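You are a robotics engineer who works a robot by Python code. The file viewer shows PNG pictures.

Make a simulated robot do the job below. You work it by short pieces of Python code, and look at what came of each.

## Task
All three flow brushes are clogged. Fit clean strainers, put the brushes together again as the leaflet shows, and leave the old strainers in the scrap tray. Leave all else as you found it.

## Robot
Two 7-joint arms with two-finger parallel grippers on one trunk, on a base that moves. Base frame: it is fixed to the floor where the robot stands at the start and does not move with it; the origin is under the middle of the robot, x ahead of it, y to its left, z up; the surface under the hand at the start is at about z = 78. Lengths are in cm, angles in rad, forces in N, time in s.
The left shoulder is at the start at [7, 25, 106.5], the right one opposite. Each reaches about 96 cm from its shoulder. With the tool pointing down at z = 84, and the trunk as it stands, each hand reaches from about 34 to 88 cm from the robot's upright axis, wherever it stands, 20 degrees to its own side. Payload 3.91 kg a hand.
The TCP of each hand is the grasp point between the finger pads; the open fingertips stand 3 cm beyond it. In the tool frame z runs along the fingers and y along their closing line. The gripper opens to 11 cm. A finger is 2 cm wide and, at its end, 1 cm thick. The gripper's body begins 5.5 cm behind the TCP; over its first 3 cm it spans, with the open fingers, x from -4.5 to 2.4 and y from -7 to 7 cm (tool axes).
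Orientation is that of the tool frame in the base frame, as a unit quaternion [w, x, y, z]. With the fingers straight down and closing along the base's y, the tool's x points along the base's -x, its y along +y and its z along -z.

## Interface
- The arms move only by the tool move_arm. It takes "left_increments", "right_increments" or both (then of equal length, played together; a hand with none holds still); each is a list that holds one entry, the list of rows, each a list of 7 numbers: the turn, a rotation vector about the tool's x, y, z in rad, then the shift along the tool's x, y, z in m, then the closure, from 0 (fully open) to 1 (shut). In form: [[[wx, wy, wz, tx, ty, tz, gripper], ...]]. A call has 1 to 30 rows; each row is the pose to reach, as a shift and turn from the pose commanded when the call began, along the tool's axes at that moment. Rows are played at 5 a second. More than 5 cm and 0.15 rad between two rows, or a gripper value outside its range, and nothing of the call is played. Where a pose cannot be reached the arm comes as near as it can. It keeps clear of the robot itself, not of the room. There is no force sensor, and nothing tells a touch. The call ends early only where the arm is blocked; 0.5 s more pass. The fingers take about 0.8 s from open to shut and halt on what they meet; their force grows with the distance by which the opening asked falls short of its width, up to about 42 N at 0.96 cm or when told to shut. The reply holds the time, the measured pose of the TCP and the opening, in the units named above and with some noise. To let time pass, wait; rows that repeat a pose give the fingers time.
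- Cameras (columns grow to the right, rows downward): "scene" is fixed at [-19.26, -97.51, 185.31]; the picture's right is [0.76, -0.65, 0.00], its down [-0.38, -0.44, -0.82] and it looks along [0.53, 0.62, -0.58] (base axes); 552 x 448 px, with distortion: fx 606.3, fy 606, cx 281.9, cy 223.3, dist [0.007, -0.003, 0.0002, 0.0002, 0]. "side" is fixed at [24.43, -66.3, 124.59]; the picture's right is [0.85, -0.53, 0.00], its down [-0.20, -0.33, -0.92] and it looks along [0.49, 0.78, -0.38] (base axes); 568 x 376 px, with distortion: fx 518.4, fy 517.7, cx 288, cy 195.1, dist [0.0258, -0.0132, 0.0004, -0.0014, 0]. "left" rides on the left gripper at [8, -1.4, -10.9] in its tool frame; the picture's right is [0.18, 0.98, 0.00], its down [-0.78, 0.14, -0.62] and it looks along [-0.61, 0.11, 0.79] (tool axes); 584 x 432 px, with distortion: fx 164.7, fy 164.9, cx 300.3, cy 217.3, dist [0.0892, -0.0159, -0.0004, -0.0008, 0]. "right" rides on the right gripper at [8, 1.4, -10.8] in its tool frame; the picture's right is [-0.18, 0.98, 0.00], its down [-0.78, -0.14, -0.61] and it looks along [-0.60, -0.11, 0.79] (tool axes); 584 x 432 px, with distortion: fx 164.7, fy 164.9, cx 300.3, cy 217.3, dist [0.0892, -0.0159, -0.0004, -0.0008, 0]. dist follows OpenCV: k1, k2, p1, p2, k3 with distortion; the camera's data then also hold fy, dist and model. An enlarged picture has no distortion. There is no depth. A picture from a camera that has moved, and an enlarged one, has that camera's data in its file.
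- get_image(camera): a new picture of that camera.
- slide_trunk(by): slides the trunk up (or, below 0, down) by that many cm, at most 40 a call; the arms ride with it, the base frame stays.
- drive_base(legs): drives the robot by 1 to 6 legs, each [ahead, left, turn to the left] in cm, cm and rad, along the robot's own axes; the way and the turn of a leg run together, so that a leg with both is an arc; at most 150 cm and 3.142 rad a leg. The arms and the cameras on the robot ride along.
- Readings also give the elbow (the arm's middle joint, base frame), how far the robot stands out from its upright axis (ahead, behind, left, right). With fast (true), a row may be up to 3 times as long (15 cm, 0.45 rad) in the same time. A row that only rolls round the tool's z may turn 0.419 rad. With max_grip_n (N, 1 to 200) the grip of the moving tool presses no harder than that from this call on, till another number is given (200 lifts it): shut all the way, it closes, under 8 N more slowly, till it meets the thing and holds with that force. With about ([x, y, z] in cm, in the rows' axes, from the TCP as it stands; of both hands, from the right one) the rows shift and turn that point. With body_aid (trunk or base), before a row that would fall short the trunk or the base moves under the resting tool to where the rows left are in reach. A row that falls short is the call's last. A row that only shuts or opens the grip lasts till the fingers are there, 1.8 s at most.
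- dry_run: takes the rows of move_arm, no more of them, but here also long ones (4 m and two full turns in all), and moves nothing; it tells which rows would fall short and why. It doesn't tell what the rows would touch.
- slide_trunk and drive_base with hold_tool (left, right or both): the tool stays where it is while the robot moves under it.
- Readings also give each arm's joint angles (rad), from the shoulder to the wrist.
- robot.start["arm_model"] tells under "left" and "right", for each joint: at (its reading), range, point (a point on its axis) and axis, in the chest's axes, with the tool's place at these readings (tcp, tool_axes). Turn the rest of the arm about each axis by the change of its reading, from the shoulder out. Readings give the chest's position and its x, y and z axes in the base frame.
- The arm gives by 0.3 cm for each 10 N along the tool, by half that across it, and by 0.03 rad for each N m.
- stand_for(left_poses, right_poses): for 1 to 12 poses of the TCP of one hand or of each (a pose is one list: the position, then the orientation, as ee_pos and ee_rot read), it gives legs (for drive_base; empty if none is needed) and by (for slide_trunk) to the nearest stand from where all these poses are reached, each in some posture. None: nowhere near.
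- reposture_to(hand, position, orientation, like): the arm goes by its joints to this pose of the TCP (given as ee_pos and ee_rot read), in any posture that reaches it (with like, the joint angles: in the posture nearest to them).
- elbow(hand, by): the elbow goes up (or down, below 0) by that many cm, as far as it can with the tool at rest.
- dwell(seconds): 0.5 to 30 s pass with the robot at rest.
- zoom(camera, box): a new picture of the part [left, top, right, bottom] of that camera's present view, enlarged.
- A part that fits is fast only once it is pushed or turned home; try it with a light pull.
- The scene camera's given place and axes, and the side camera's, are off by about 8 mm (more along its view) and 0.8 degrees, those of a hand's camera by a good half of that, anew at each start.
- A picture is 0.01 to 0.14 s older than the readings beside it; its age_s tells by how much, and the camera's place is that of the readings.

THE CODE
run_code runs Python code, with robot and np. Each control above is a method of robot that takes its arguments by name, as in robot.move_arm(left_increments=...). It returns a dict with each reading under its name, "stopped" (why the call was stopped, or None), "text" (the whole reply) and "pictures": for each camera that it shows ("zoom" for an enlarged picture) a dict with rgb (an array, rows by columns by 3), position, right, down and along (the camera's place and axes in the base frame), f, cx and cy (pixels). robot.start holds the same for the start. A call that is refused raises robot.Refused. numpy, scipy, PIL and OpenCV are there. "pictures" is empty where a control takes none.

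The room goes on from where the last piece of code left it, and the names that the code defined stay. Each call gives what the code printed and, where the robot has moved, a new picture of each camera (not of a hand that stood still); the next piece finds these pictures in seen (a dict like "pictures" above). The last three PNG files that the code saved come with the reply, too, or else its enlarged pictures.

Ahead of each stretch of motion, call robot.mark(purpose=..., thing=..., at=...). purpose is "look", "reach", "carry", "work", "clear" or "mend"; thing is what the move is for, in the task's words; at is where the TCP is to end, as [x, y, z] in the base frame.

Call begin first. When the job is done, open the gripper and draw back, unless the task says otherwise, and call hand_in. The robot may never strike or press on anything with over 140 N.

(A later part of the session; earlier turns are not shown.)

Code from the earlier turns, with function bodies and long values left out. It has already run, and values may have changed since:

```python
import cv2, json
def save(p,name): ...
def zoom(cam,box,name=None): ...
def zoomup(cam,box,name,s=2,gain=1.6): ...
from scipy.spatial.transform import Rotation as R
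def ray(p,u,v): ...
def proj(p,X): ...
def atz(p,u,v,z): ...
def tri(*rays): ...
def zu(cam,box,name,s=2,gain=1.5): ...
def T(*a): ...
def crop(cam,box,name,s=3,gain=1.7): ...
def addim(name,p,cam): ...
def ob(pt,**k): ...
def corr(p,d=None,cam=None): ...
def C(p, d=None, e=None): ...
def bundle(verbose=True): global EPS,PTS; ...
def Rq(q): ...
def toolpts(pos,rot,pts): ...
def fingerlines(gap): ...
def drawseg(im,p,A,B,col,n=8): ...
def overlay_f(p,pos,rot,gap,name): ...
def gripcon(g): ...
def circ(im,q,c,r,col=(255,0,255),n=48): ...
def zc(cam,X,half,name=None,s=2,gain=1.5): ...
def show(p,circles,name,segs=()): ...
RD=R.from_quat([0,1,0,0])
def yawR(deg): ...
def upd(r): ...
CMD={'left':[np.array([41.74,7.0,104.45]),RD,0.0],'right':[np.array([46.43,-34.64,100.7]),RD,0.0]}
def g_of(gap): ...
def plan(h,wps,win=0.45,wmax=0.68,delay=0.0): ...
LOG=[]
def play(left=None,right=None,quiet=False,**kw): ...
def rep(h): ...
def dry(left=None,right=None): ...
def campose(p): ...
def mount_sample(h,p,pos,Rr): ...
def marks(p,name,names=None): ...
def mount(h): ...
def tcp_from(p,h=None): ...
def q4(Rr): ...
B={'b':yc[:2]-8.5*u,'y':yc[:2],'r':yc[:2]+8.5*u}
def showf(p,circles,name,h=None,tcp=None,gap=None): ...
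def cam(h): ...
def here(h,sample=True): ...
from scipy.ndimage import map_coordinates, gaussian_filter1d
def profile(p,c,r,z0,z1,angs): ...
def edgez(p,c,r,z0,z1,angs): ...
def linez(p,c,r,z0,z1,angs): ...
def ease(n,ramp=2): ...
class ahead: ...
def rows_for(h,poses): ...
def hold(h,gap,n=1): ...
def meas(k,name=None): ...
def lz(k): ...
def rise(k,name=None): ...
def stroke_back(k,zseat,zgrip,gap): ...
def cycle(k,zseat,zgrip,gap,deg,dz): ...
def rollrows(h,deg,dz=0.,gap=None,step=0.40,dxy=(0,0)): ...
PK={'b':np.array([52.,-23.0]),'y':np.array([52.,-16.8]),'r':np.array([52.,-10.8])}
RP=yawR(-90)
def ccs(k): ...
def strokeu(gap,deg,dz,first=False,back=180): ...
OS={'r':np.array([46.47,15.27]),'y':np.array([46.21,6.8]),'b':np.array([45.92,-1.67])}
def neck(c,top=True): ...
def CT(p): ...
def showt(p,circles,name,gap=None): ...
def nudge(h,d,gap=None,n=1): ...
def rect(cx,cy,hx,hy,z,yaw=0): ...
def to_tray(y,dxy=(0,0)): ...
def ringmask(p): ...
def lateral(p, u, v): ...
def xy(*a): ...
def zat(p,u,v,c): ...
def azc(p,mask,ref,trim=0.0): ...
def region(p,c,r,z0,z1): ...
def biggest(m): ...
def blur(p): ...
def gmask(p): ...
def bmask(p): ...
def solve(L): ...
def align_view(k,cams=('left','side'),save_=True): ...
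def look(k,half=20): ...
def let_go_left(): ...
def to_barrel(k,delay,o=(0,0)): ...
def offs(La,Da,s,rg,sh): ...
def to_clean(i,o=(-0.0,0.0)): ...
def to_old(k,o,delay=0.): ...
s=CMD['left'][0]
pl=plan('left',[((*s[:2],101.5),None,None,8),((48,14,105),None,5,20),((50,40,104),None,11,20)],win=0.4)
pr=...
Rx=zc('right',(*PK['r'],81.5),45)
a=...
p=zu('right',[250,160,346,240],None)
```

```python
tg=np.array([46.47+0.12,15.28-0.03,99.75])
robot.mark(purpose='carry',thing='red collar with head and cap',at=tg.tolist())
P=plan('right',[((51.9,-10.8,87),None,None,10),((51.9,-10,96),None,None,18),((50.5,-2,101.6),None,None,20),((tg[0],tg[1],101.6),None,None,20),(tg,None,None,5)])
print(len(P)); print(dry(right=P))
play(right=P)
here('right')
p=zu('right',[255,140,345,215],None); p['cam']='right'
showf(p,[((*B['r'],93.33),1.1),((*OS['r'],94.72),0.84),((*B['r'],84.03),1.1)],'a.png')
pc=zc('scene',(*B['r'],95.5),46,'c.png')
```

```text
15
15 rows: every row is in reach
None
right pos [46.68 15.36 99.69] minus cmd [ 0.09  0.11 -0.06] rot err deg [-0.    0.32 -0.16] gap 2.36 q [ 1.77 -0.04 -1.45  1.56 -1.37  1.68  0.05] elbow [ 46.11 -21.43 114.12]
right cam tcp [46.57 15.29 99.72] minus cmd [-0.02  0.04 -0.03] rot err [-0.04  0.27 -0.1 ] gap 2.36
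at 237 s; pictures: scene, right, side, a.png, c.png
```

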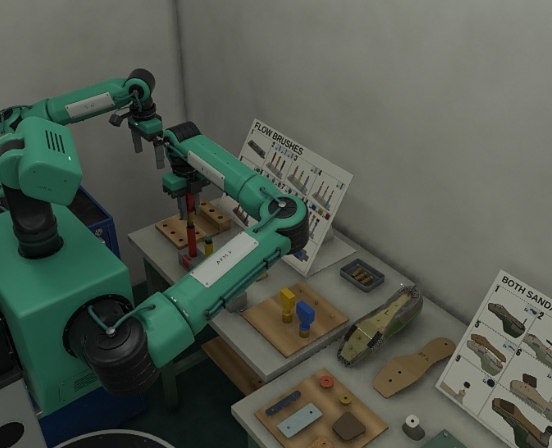

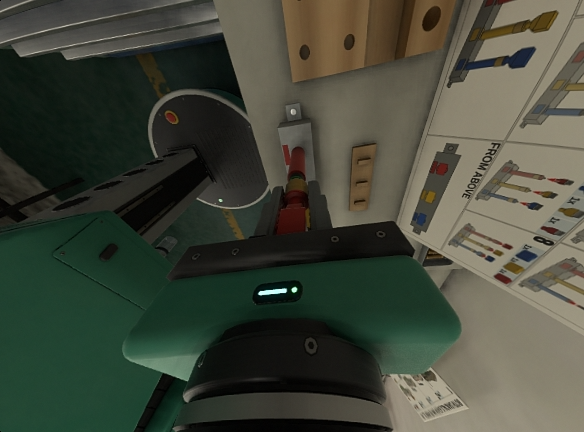

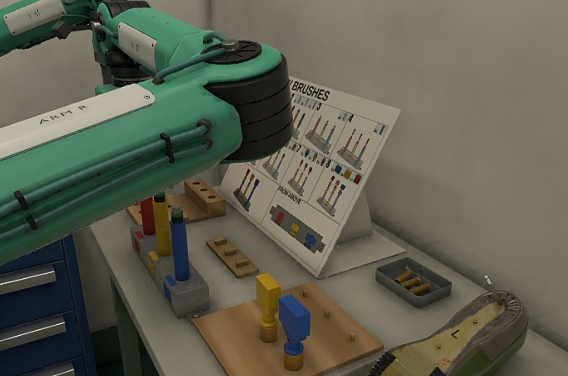

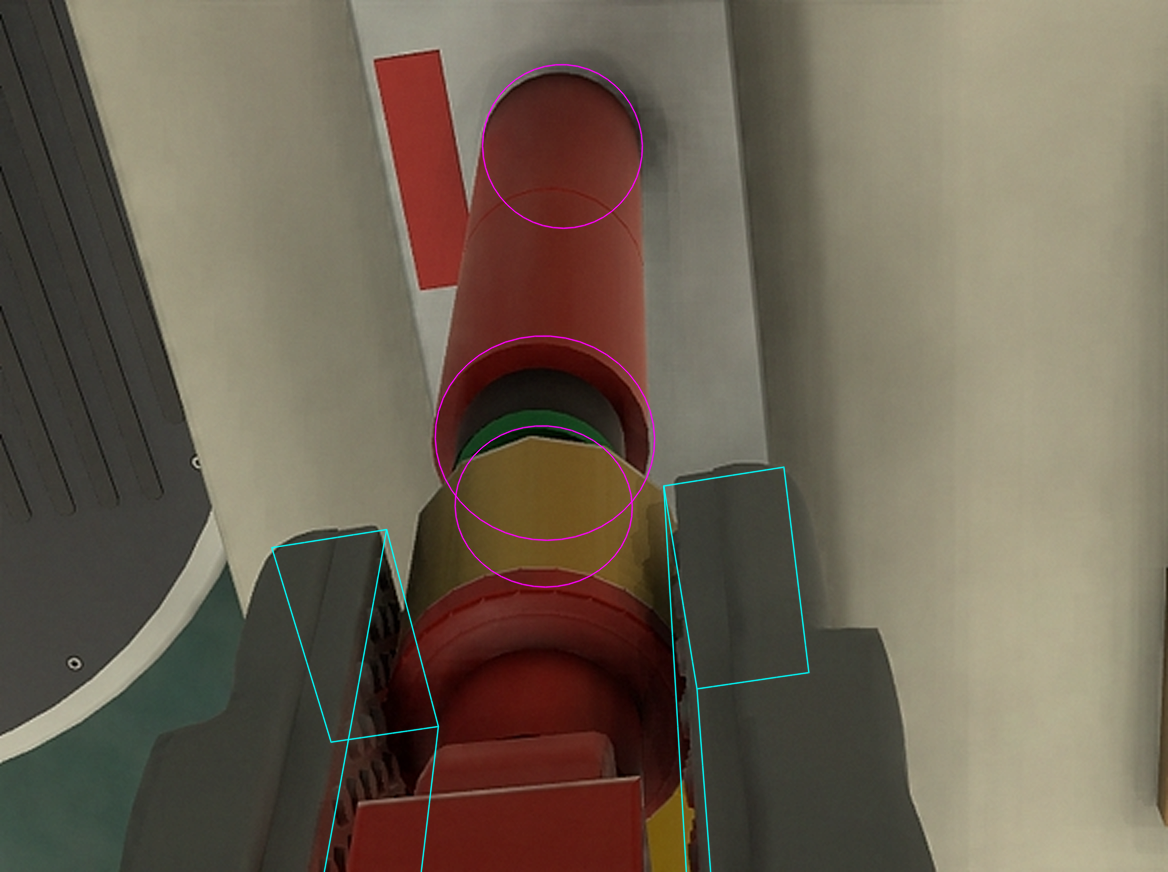

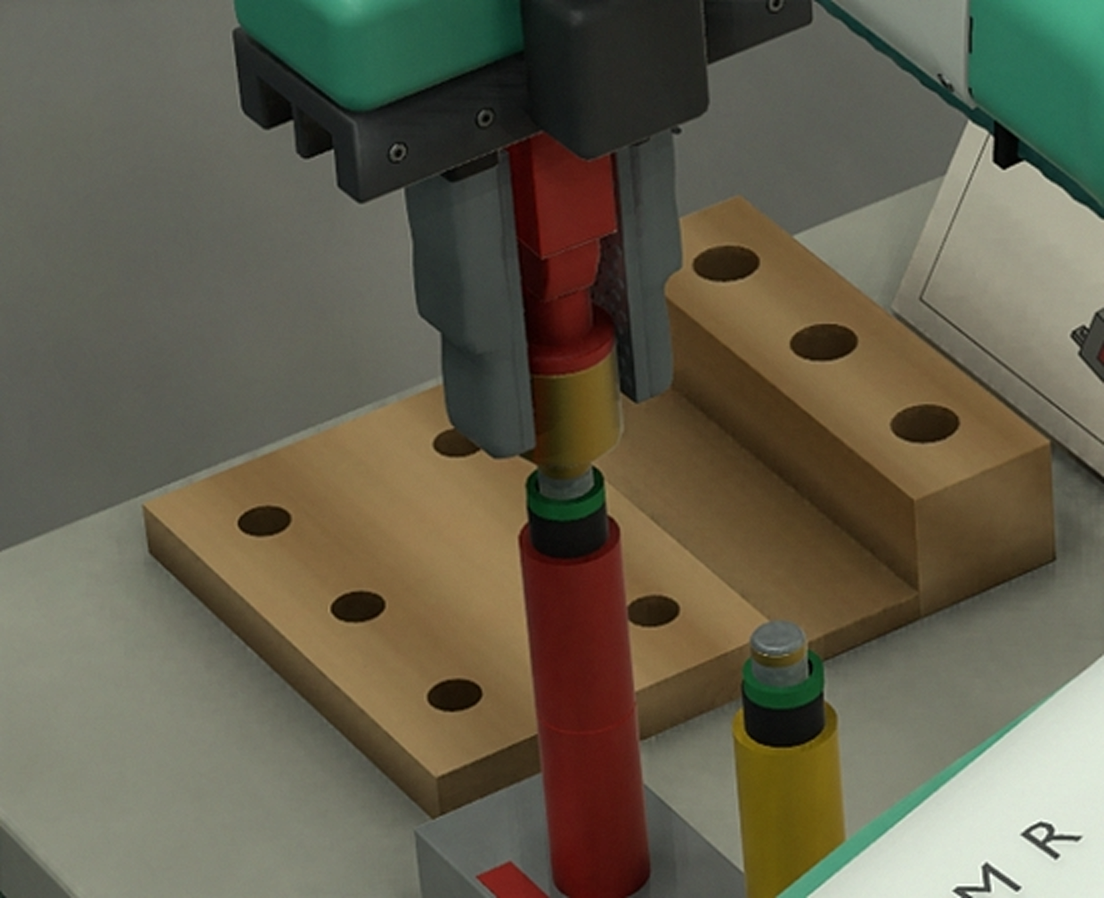

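```python
p=zu('right',[276,160,318,196],'a.png'); p['cam']='right'; ph=p
pc=zc('scene',(*B['r'],95.3),16,'c.png')
print(ph['rgb'].shape,pc['rgb'].shape)
```

```text
(872, 1168, 3) (898, 1104, 3)
at 237 s; pictures: a.png, c.png
```

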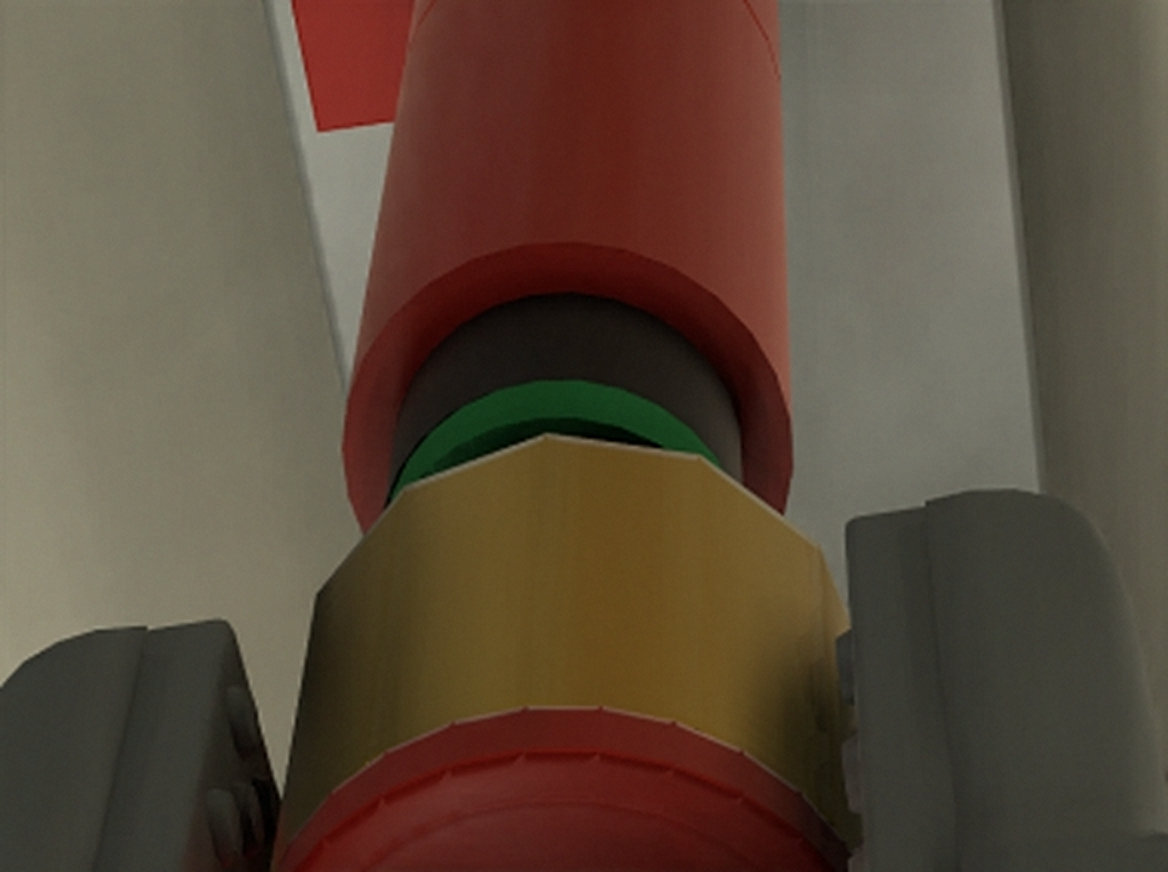

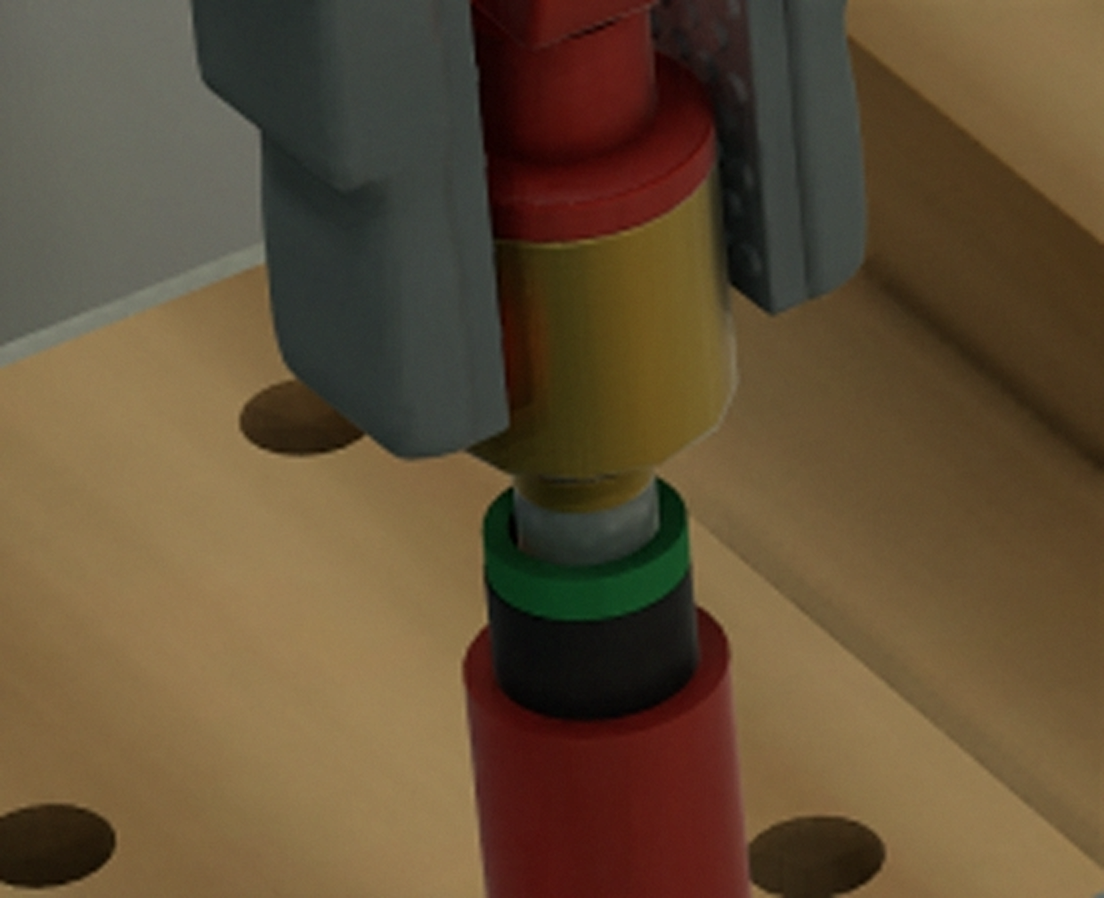

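```python
def cfit(q,pts,z):
    P=np.array([atz(q,u,v,z)[:2] for u,v in pts]); A=np.c_[2*P,np.ones(len(P))]
    s=np.linalg.lstsq(A,(P**2).sum(1),rcond=None)[0]; r=np.sqrt(s[2]+s[:2]@s[:2])
    return s[:2],r,np.abs(np.linalg.norm(P-s[:2],axis=1)-r).max(),P
from scipy.optimize import least_squares
def cfitr(q,pts,z,r,x0):
    P=np.array([atz(q,u,v,z)[:2] for u,v in pts])
    s=least_squares(lambda c:np.linalg.norm(P-c,axis=1)-r,x0); return s.x,np.abs(s.fun).max()
q=CT(ph)
rim=[(316,597),(405,487),(547,433),(703,456),(819,545)]
sh=[(342,450),(352,390),(565,241),(640,254),(720,298),(775,370),(793,440),(783,512),(365,533),(480,262),(400,315)]
for z in (3.75,3.85,3.95):
    c,r,e,P=cfit(q,rim,z); print('rim',z,c,r,e,np.linalg.norm(np.diff(P,axis=0),axis=1))
for z in (6.3,6.39,6.5):
    c,r,e,P=cfit(q,sh,z); print('shoulder',z,c,r,e)
# scene camera
qs=C(pc)
for nm,pts,z in(('shoulder',[(463,668),(730,655),(600,739),(520,725),(680,722),(697,605),(487,626)],93.33),('ringtop',[(483,530),(688,518),(587,578)],94.72)):
    print(nm,cfit(qs,pts,z)[:3])
im=pc['rgb'].copy()
for c,r in [((*B['r'],93.33),1.1),((*OS['r'],94.72),0.84),((*OS['r'],95.87),1.24),((*OS['r'],98.15),1.24),((*OS['r'],98.57),1.2)]: circ(im,qs,c,r)
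save(im,'c.png')
```

```text
rim 3.75 [-0.04  0.02] 1.2314264094425185 0.0027116247312031216 [0.64 0.65 0.65 0.64]
rim 3.85 [-0.09  0.  ] 1.2392812649017857 0.002728921274591789 [0.65 0.65 0.66 0.64]
rim 3.95 [-0.14 -0.01] 1.2471361203610547 0.002746217817983121 [0.65 0.65 0.66 0.64]
shoulder 6.3 [-0.1  -0.12] 1.083958489994752 0.015973435226257715
shoulder 6.39 [-0.14 -0.13] 1.0893107066141698 0.016052306591054055
shoulder 6.5 [-0.19 -0.14] 1.095852304704569 0.016148704925802893
shoulder (array([46.42, 15.21]), np.float64(1.0951411907645456), np.float64(0.047286194091230804))
ringtop (array([46.46, 15.28]), np.float64(0.8389030489810254), np.float64(9.944711720777377e-12))
at 237 s; pictures: c.png
```

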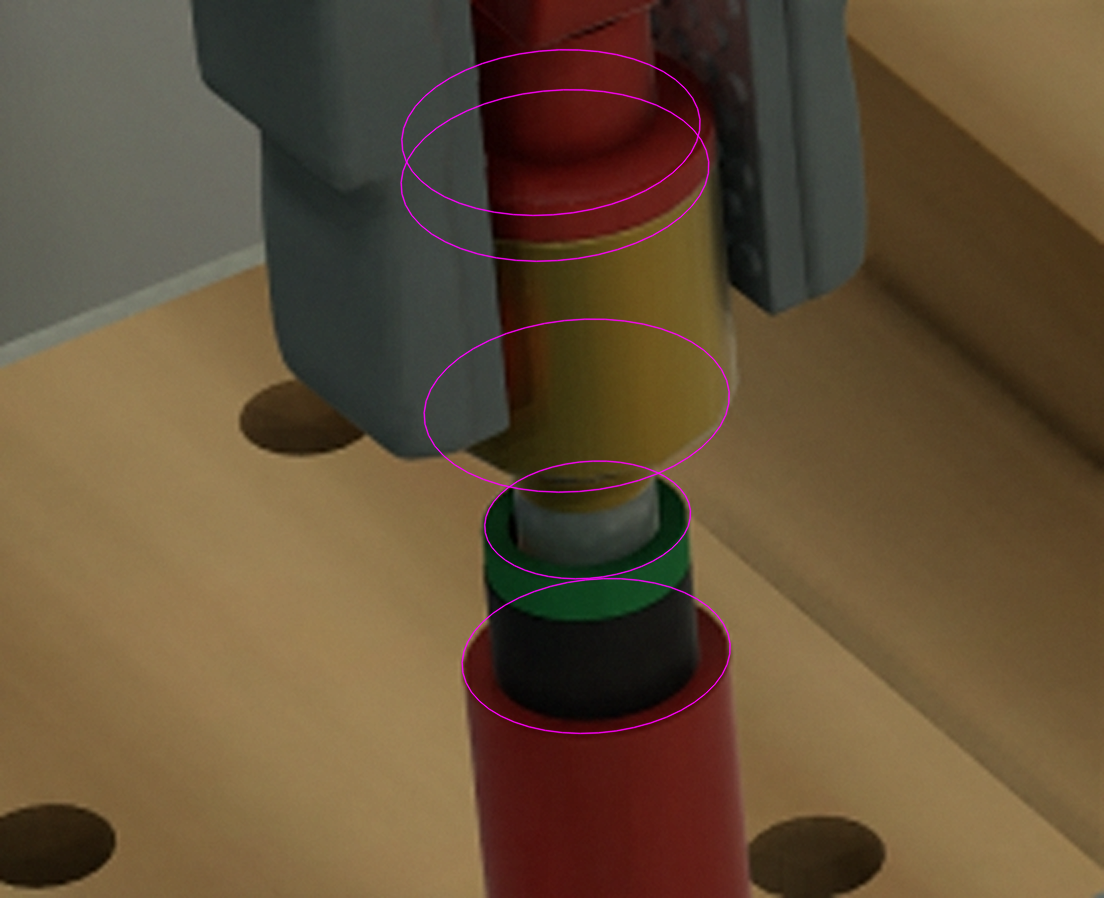

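```python
robot.mark(purpose='carry',thing='red collar onto the red barrel',at=[46.47,15.18,98.85])
play(right=nudge('right',(-0.12,-0.07,-0.9),None,3))
here('right')
p=zu('right',[276,160,318,196],'a.png'); p['cam']='right'; ph=p
pc=zc('scene',(*B['r'],95.3),16,'b.png')
def ovl(pc,k,zr,name='c.png'):
    im=pc['rgb'].copy(); qs=C(pc)
    for c,r in [((*B[k],93.33),1.1),((*OS[k],zr),1.24),((*OS[k],zr+2.28),1.24)]: circ(im,qs,c,r)
    save(im,name)
ovl(pc,'r',95.0)
```

```text
right pos [46.31 15.32 98.92] minus cmd [-0.16  0.14  0.07] rot err deg [-0.    0.16 -0.16] gap 2.36 q [ 1.76 -0.03 -1.46  1.58 -1.38  1.67  0.06] elbow [ 45.99 -21.88 114.1 ]
right cam tcp [46.37 15.16 99.05] minus cmd [-0.1  -0.02  0.2 ] rot err [-0.04  0.29 -0.25] gap 2.36
at 238 s; pictures: scene, right, side, a.png, b.png, c.png
```

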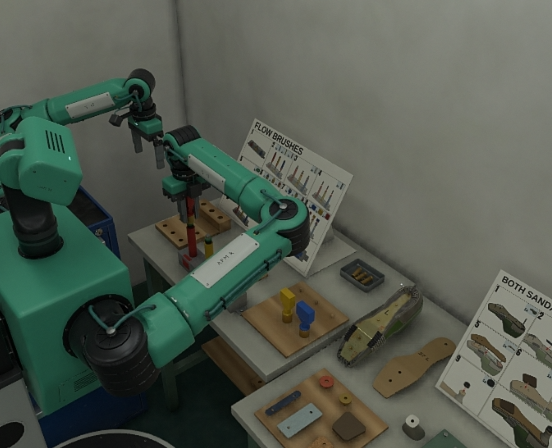

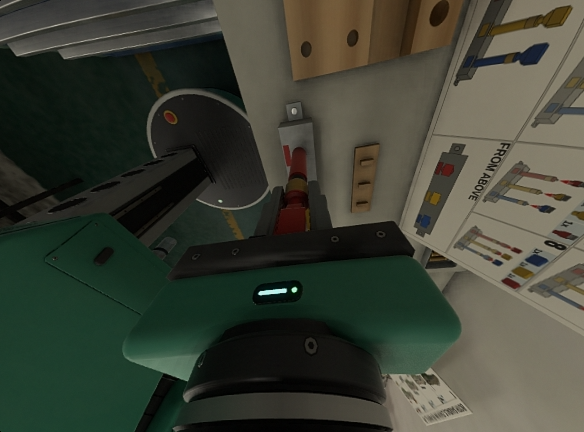

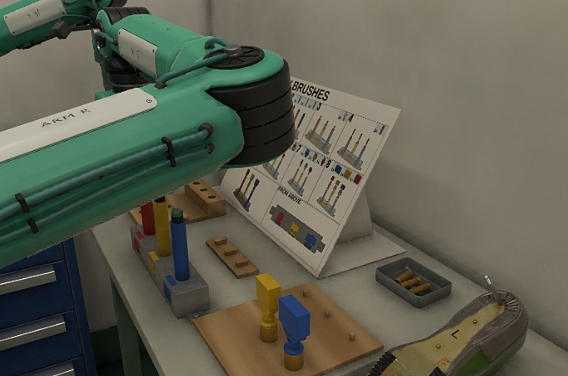

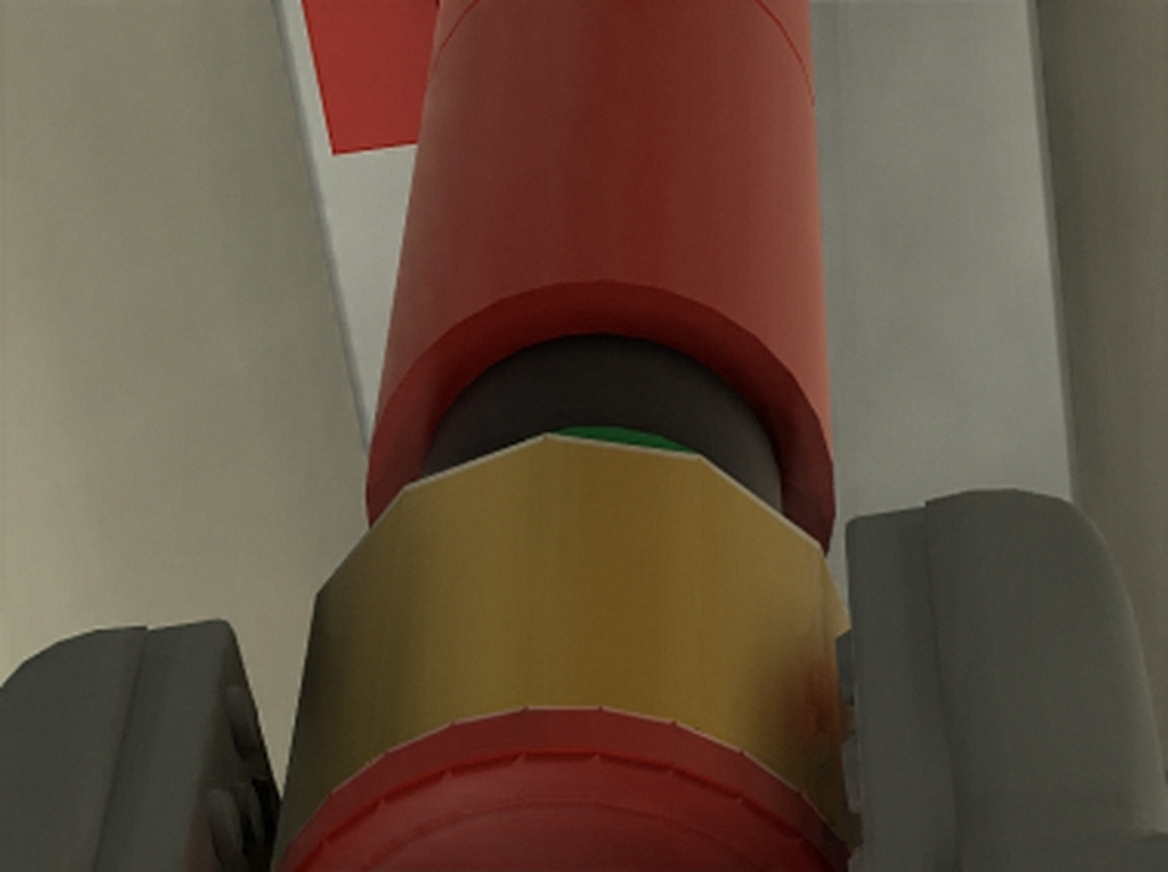

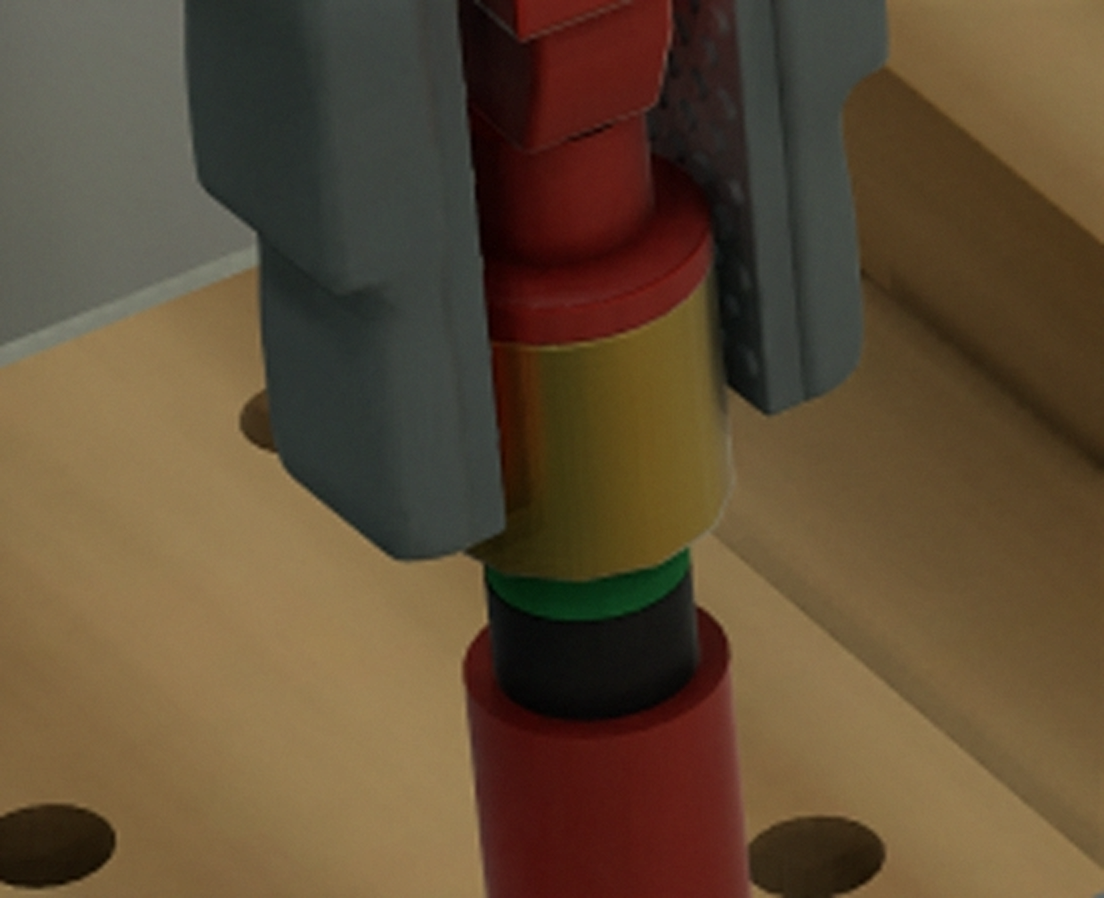

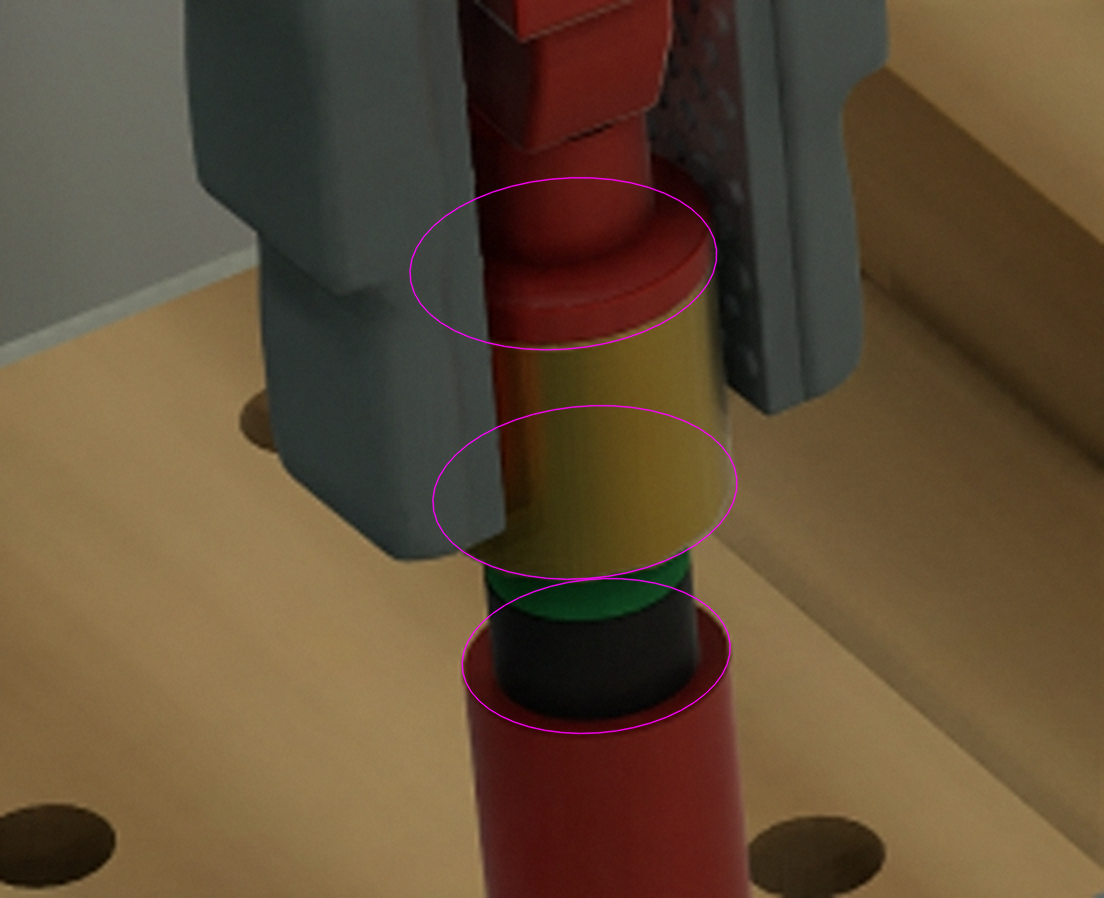

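```python
q=CT(ph)
sh=[(365,495),(376,432),(600,281),(680,294),(760,340),(815,410),(833,480),(827,548),(510,303),(428,358)]
for z in (5.5,5.6,5.7):
    c,r,e,P=cfit(q,sh,z); print('shoulder',z,c,r,e)
```

```text
shoulder 5.5 [0.01 0.07] 1.087756169801971 0.01987084871099043
shoulder 5.6 [-0.04  0.06] 1.093997862037121 0.019984870332332427
shoulder 5.7 [-0.09  0.05] 1.1002395542722703 0.020098891953674203
at 238 s; pictures: none, as the robot has not moved
```

```python
robot.mark(purpose='carry',thing='red collar onto the red barrel',at=[46.53,15.22,97.6])
with ahead('right') as a:
    a.add(nudge('right',(0.06,0.04,-0.15),None,1)); a.add(nudge('right',(0,0,-1.1),None,5))
play(right=a.rows)
here('right')
p=zu('right',[276,160,318,196],'a.png'); p['cam']='right'; ph=p
pc=zc('scene',(*B['r'],95.3),16,None)
ovl(pc,'r',93.85); rise('r','b.png')
```

```text
right pos [46.34 15.3  98.18] minus cmd [-0.19  0.08  0.58] rot err deg [-0.    0.32 -0.16] gap 2.36 q [ 1.75 -0.04 -1.47  1.57 -1.39  1.66  0.06] elbow [ 46.4  -21.54 113.82]
right cam tcp [46.44 15.31 98.24] minus cmd [-0.09  0.09  0.64] rot err [-0.14  0.34 -0.15] gap 2.36
r edge 96.685 line 88.755 rise 1.08
at 240 s; pictures: scene, right, side, a.png, c.png, b.png
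```

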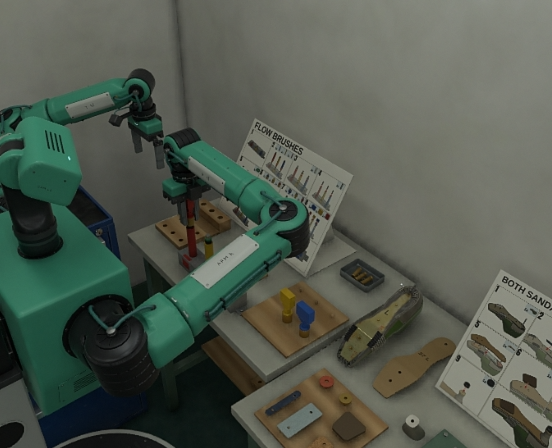

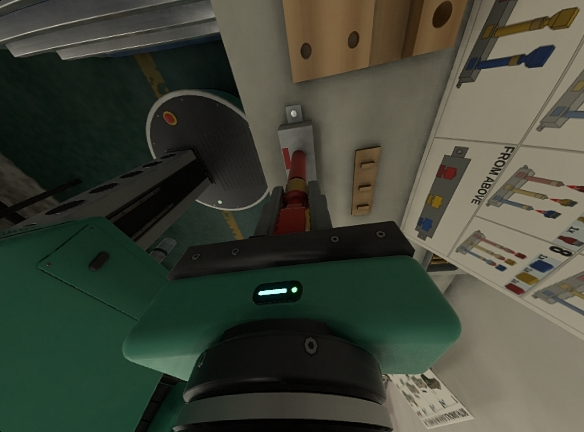

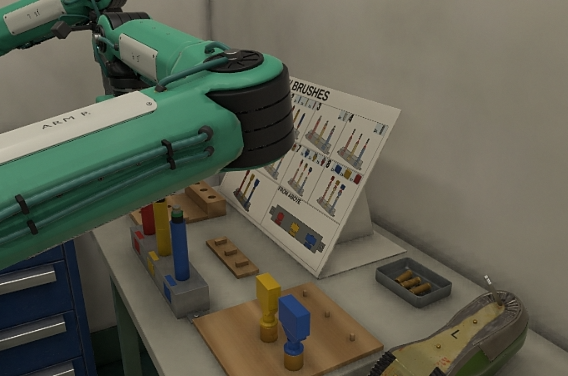

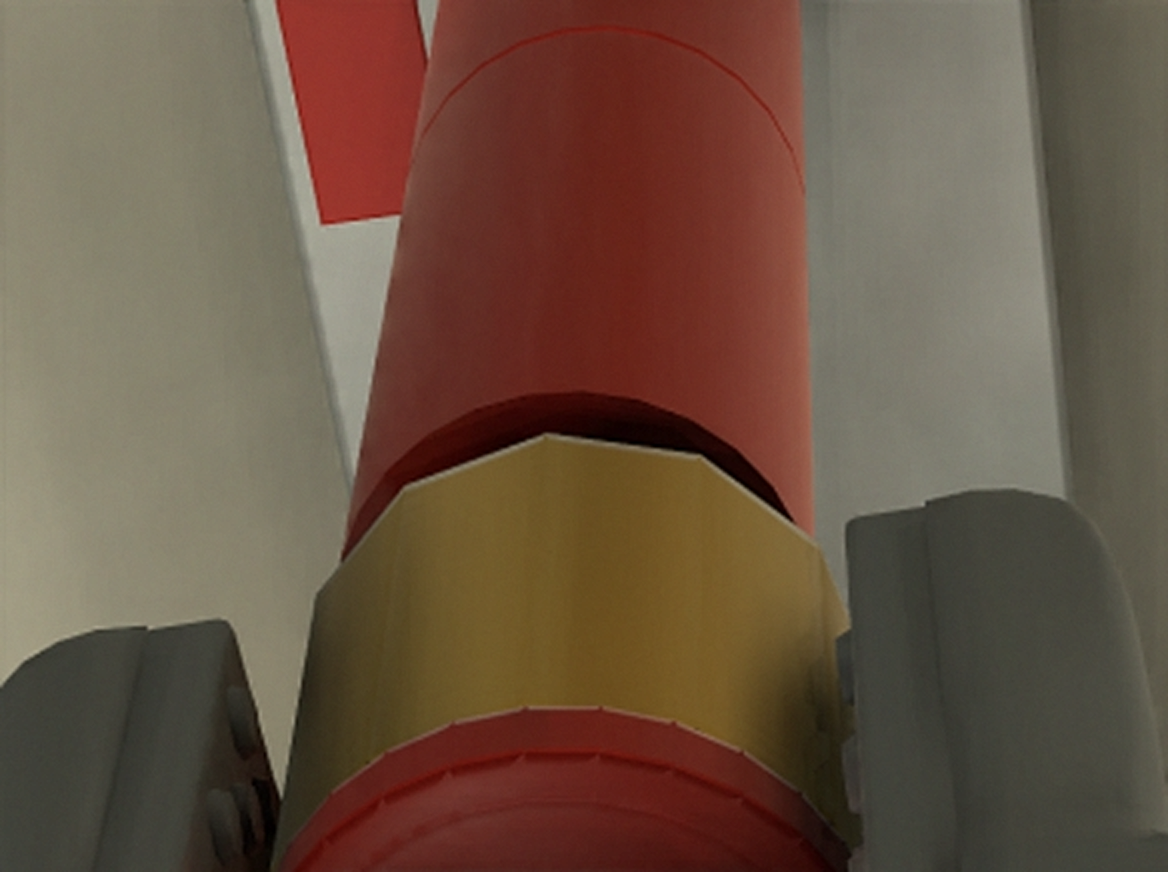

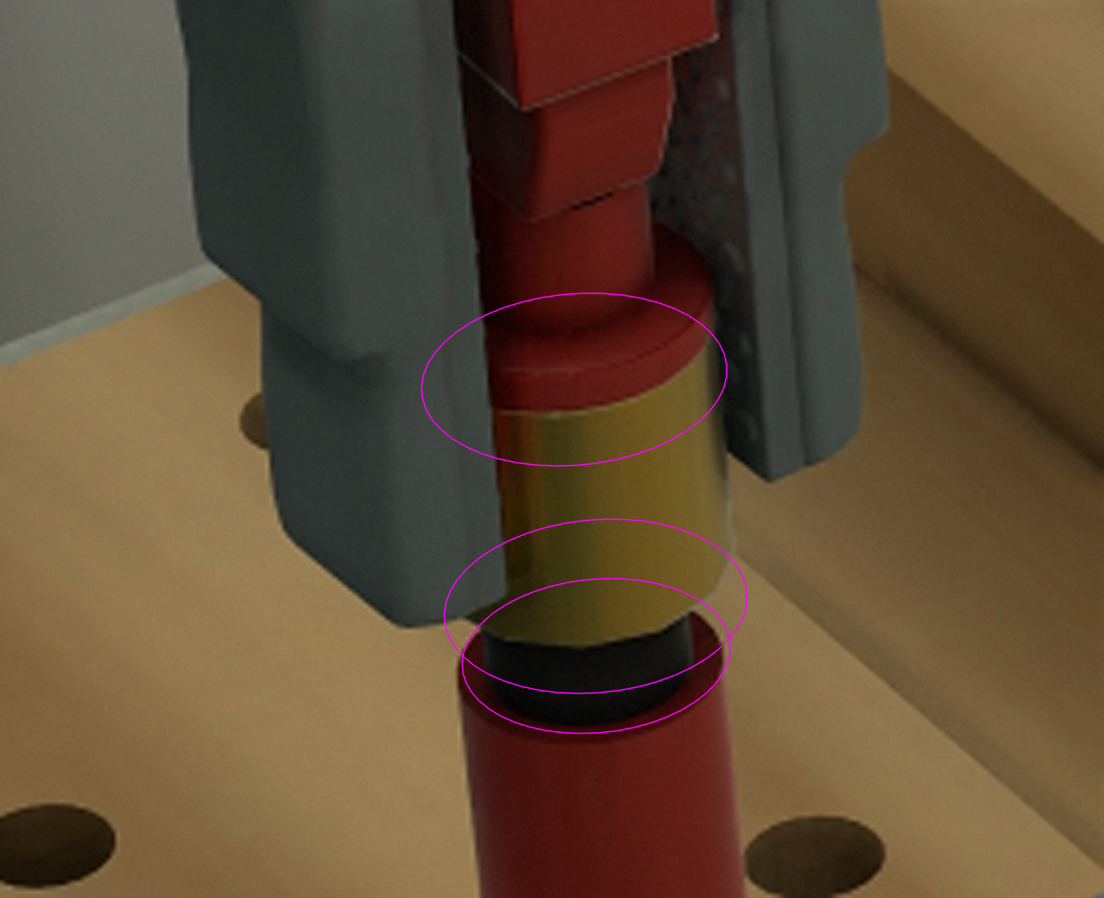

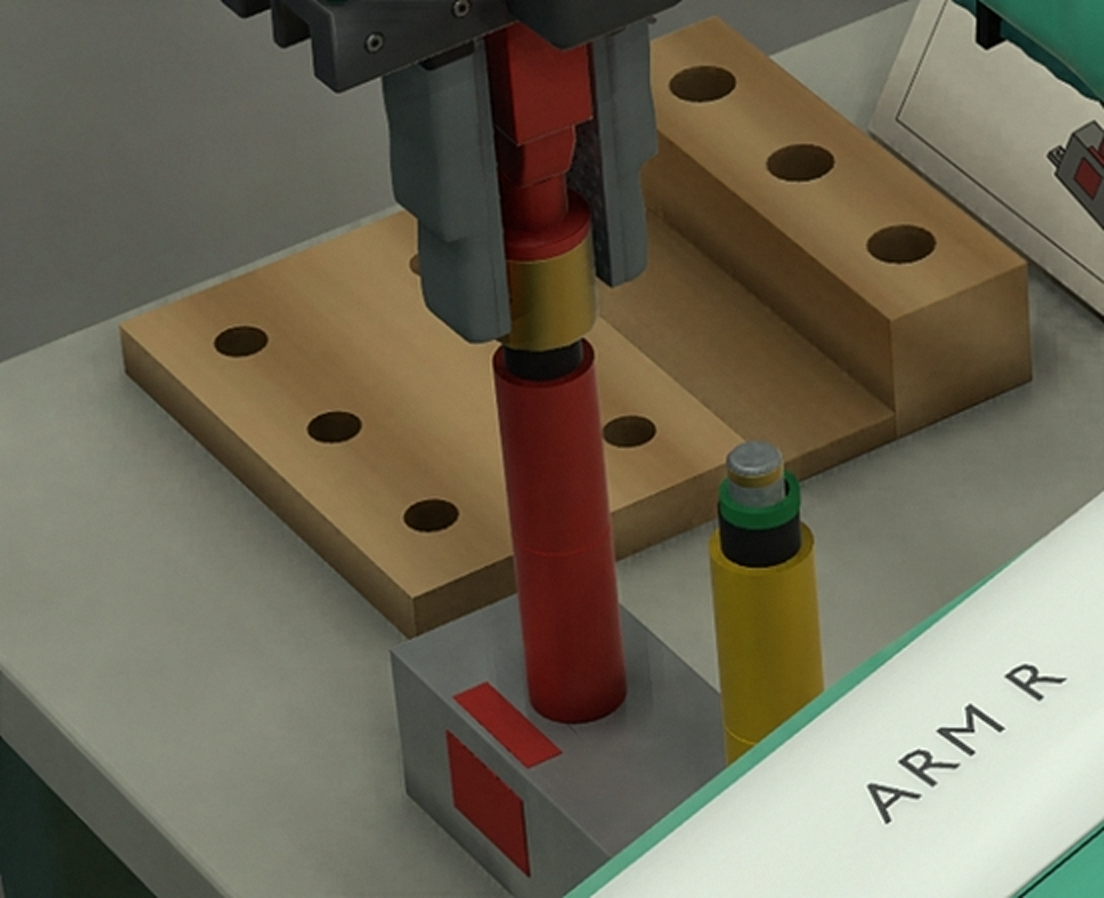

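```python
q=CT(ph)
im=ph['rgb'].copy(); im=np.clip(im[340:600,300:860].astype(float)*1.8,0,255).astype(np.uint8); save(cv2.resize(im,None,fx=2,fy=2,interpolation=cv2.INTER_CUBIC),'a.png')
sh=[(343,560),(585,391),(660,402),(500,405)]
for z in (4.75,4.85,4.95):
    print('shoulder',z,cfitr(q,sh,z,1.095,[0,0]))
ln=[(422,137),(470,75),(540,37),(605,27),(680,42),(750,95),(803,185)]
for z in (9.3,9.4,9.5):
    print('line',z,cfit(q,ln,z)[:3])
print(LOG[-1])
```

```text
shoulder 4.75 (array([-0.16, -0.05]), np.float64(0.011733074874690885))
shoulder 4.85 (array([-0.21, -0.06]), np.float64(0.013083456809320104))
shoulder 4.95 (array([-0.25, -0.07]), np.float64(0.014446831433901242))
line 9.3 (array([-0.18, -0.01]), np.float64(1.0953364483365986), np.float64(0.018207509748251915))
line 9.4 (array([-0.22, -0.02]), np.float64(1.1004964937384967), np.float64(0.018293283920287617))
line 9.5 (array([-0.26, -0.03]), np.float64(1.1056565391403952), np.float64(0.018379058092322653))
time_s: 239.8
left_ee_pos: [49.86, 40.13, 104.2]
left_ee_rot: [0.001, 0.0, 1.0, 0.0]
left_finger_gap: 10.78
left_joint angles: [1.857, 1.211, -1.452, 1.897, -1.347, 1.899, -2.412]
left_elbow: [21.99, 61.72, 110.76]
right_ee_pos: [46.34, 15.3, 98.18]
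right_ee_rot: [-0.002, 0.708, 0.706, -0.002]
right_finger_gap: 2.36
right_joint angles: [1.747, -0.035, -1.47, 1.574, -1.391, 1.662, 0.059]
right_elbow: [46.4, -21.54, 113.82]
right joints allow a turn about the tool's z of: [3.316, -2.967]
trunk travel left (down, up): [-50.0, 44.0]
robot x, y, heading: [0.04, 0.07, 0.0]
stands out: [55.4, 29.0, 69.4, 31.0]
chest position: [0.23, 0.15, 106.39]
chest axes: [[1.0, 0.0, -0.0028], [0.0, 1.0, -0.0017], [0.0028, 0.0017, 1.0]]
at 240 s; pictures: a.png
```

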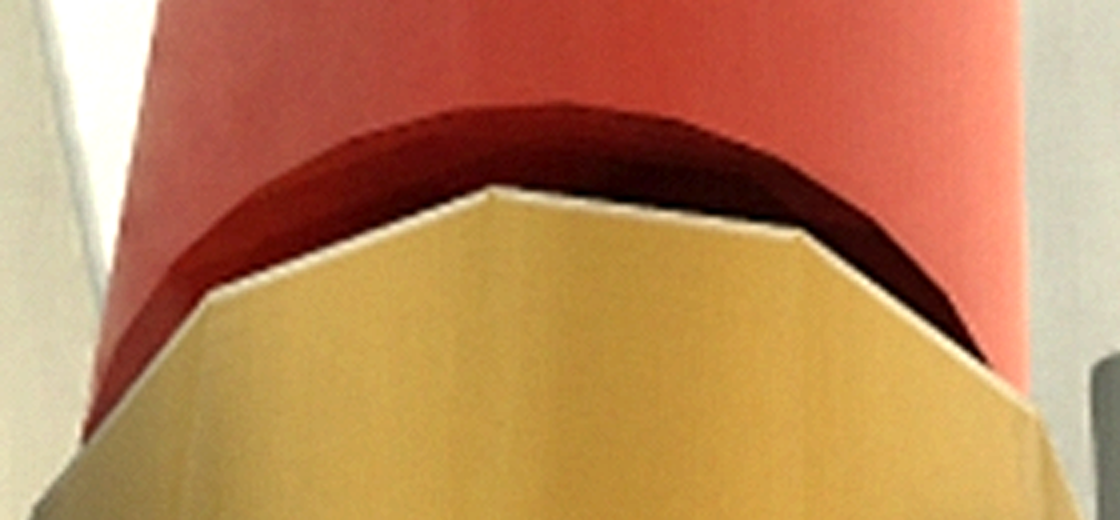

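```python
robot.mark(purpose='mend',thing='red collar onto the red barrel',at=[46.5,15.17,98.25])
with ahead('right') as a:
    a.add(nudge('right',(0,-0.02,0.5),None,1)); a.add(nudge('right',(-0.02,-0.04,0.15),None,1))
play(right=a.rows)
here('right')
p=zu('right',[276,160,318,196],'a.png'); p['cam']='right'; ph=p
pc=zc('scene',(*B['r'],95.3),16,None)
ovl(pc,'r',94.3); rise('r')
```

```text
right pos [46.48 15.31 98.14] minus cmd [-0.03  0.15 -0.11] rot err deg [-0.    0.32 -0.16] gap 2.36 q [ 1.75 -0.03 -1.47  1.58 -1.39  1.66  0.06] elbow [ 46.52 -21.6  113.46]
right cam tcp [46.41 15.22 98.35] minus cmd [-0.1   0.06  0.1 ] rot err [-0.    0.34 -0.18] gap 2.36
r edge 96.705 line 88.78 rise 1.075
at 241 s; pictures: scene, side, a.png, c.png
```

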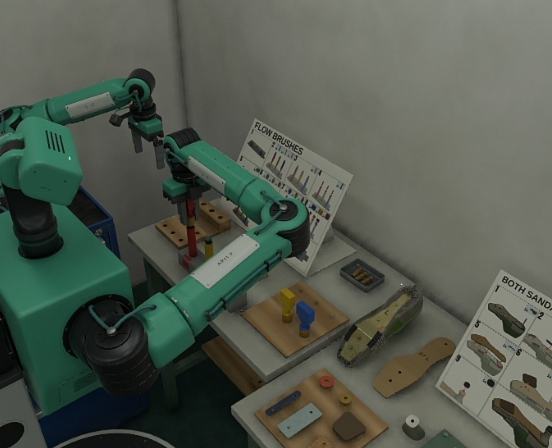

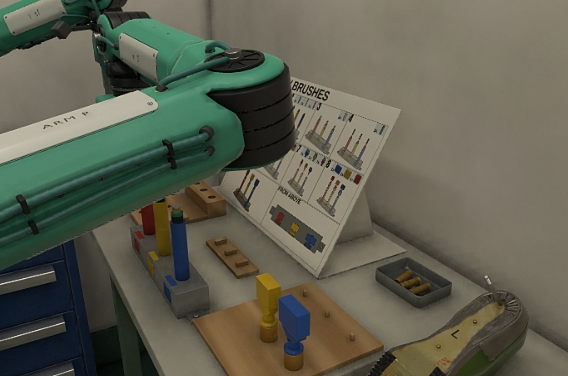

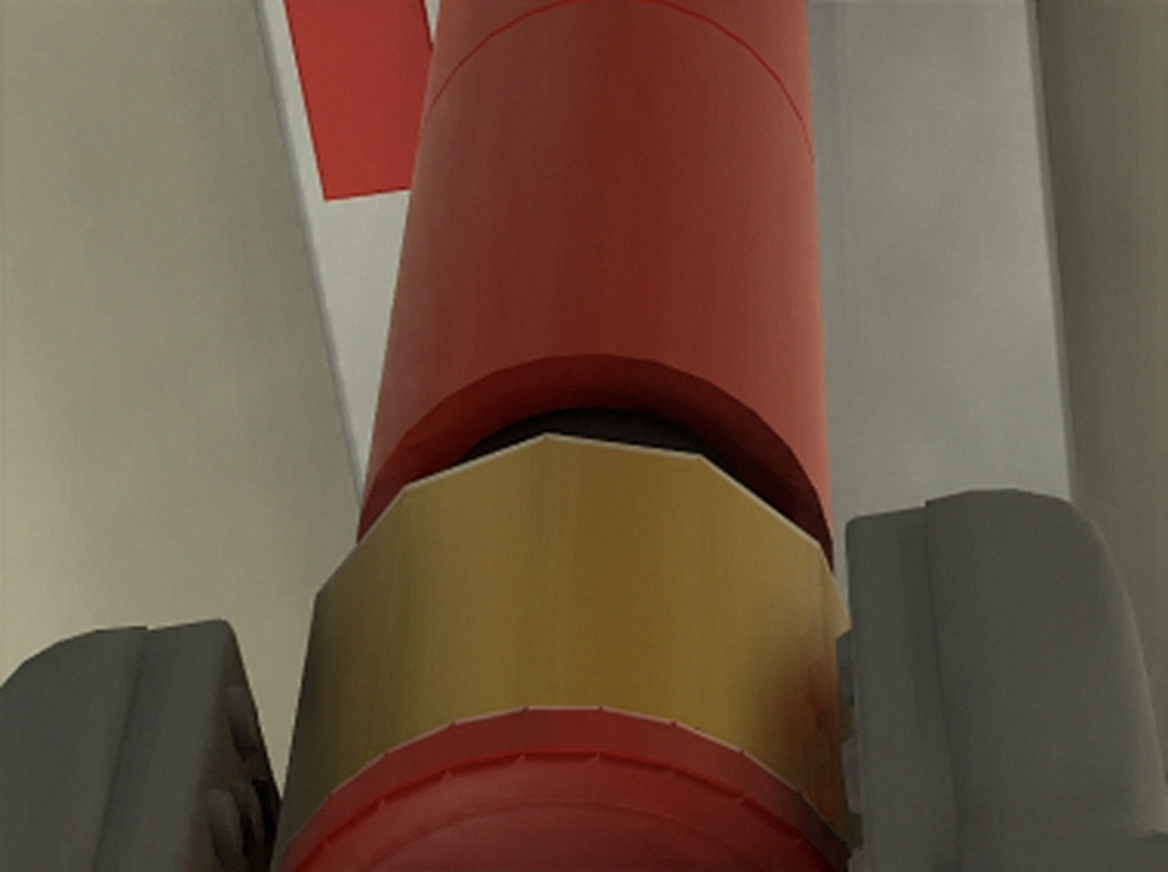

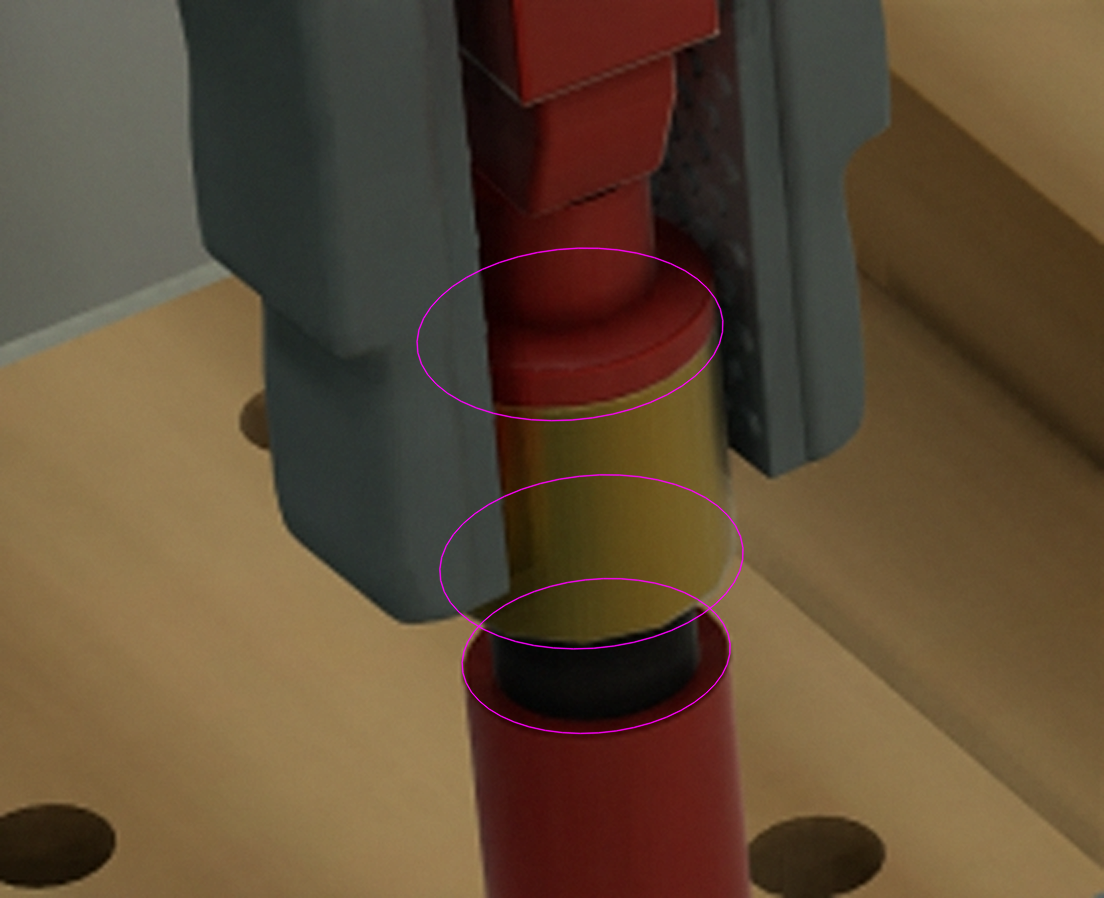

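```python
def edge_arc(p,c,z,r,angs,w=0.12,ch=0,sign=-1):
    """radial edge points of a circle in tool frame; sign=-1: darker inside"""
    q=CT(p); pts=[]
    rs=np.arange(r-w,r+w,0.002)
    for a in np.radians(angs):
        f=[]
        for da in (-0.03,0,0.03):
            P=np.stack([c[0]+rs*np.cos(a+da),c[1]+rs*np.sin(a+da),0*rs+z],1); uv=proj(q,P)
            f.append(map_coordinates(p['rgb'][...,:].astype(float).sum(2),[uv[:,1],uv[:,0]],order=1))
        g=gaussian_filter1d(np.mean(f,0),4,order=1)*(-sign); i=np.argmax(g)
        pts.append(proj(q,[c[0]+rs[i]*np.cos(a),c[1]+rs[i]*np.sin(a),z]))
    return pts
q=CT(ph)
for z in (4.85,4.9,4.95):
    pts=edge_arc(ph,(-0.08,0.02),z,1.095,np.arange(-60,61,10))
    print(z,cfitr(q,pts,z,1.095,[0,0]),cfit(q,pts,z)[:3])
print(np.round(pts))
```

```text
4.85 (array([-0.04,  0.03]), np.float64(0.03377323927697029)) (array([-0.06,  0.03]), np.float64(1.1081690653314975), np.float64(0.030213758715315953))
4.9 (array([-0.06,  0.02]), np.float64(0.044956829757177186)) (array([-0.09,  0.02]), np.float64(1.1196492390956123), np.float64(0.03865889442944748))
4.95 (array([-0.08,  0.01]), np.float64(0.052490399332190574)) (array([-0.12,  0.01]), np.float64(1.124119385380148), np.float64(0.04523712238537203))
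[[364. 503.]
 [368. 461.]
 [404. 435.]
 [433. 407.]
 [467. 385.]
 [506. 368.]
 [547. 357.]
 [590. 353.]
 [633. 358.]
 [674. 368.]
 [714. 384.]
 [749. 407.]
 [778. 436.]]
at 241 s; pictures: none, as the robot has not moved
```

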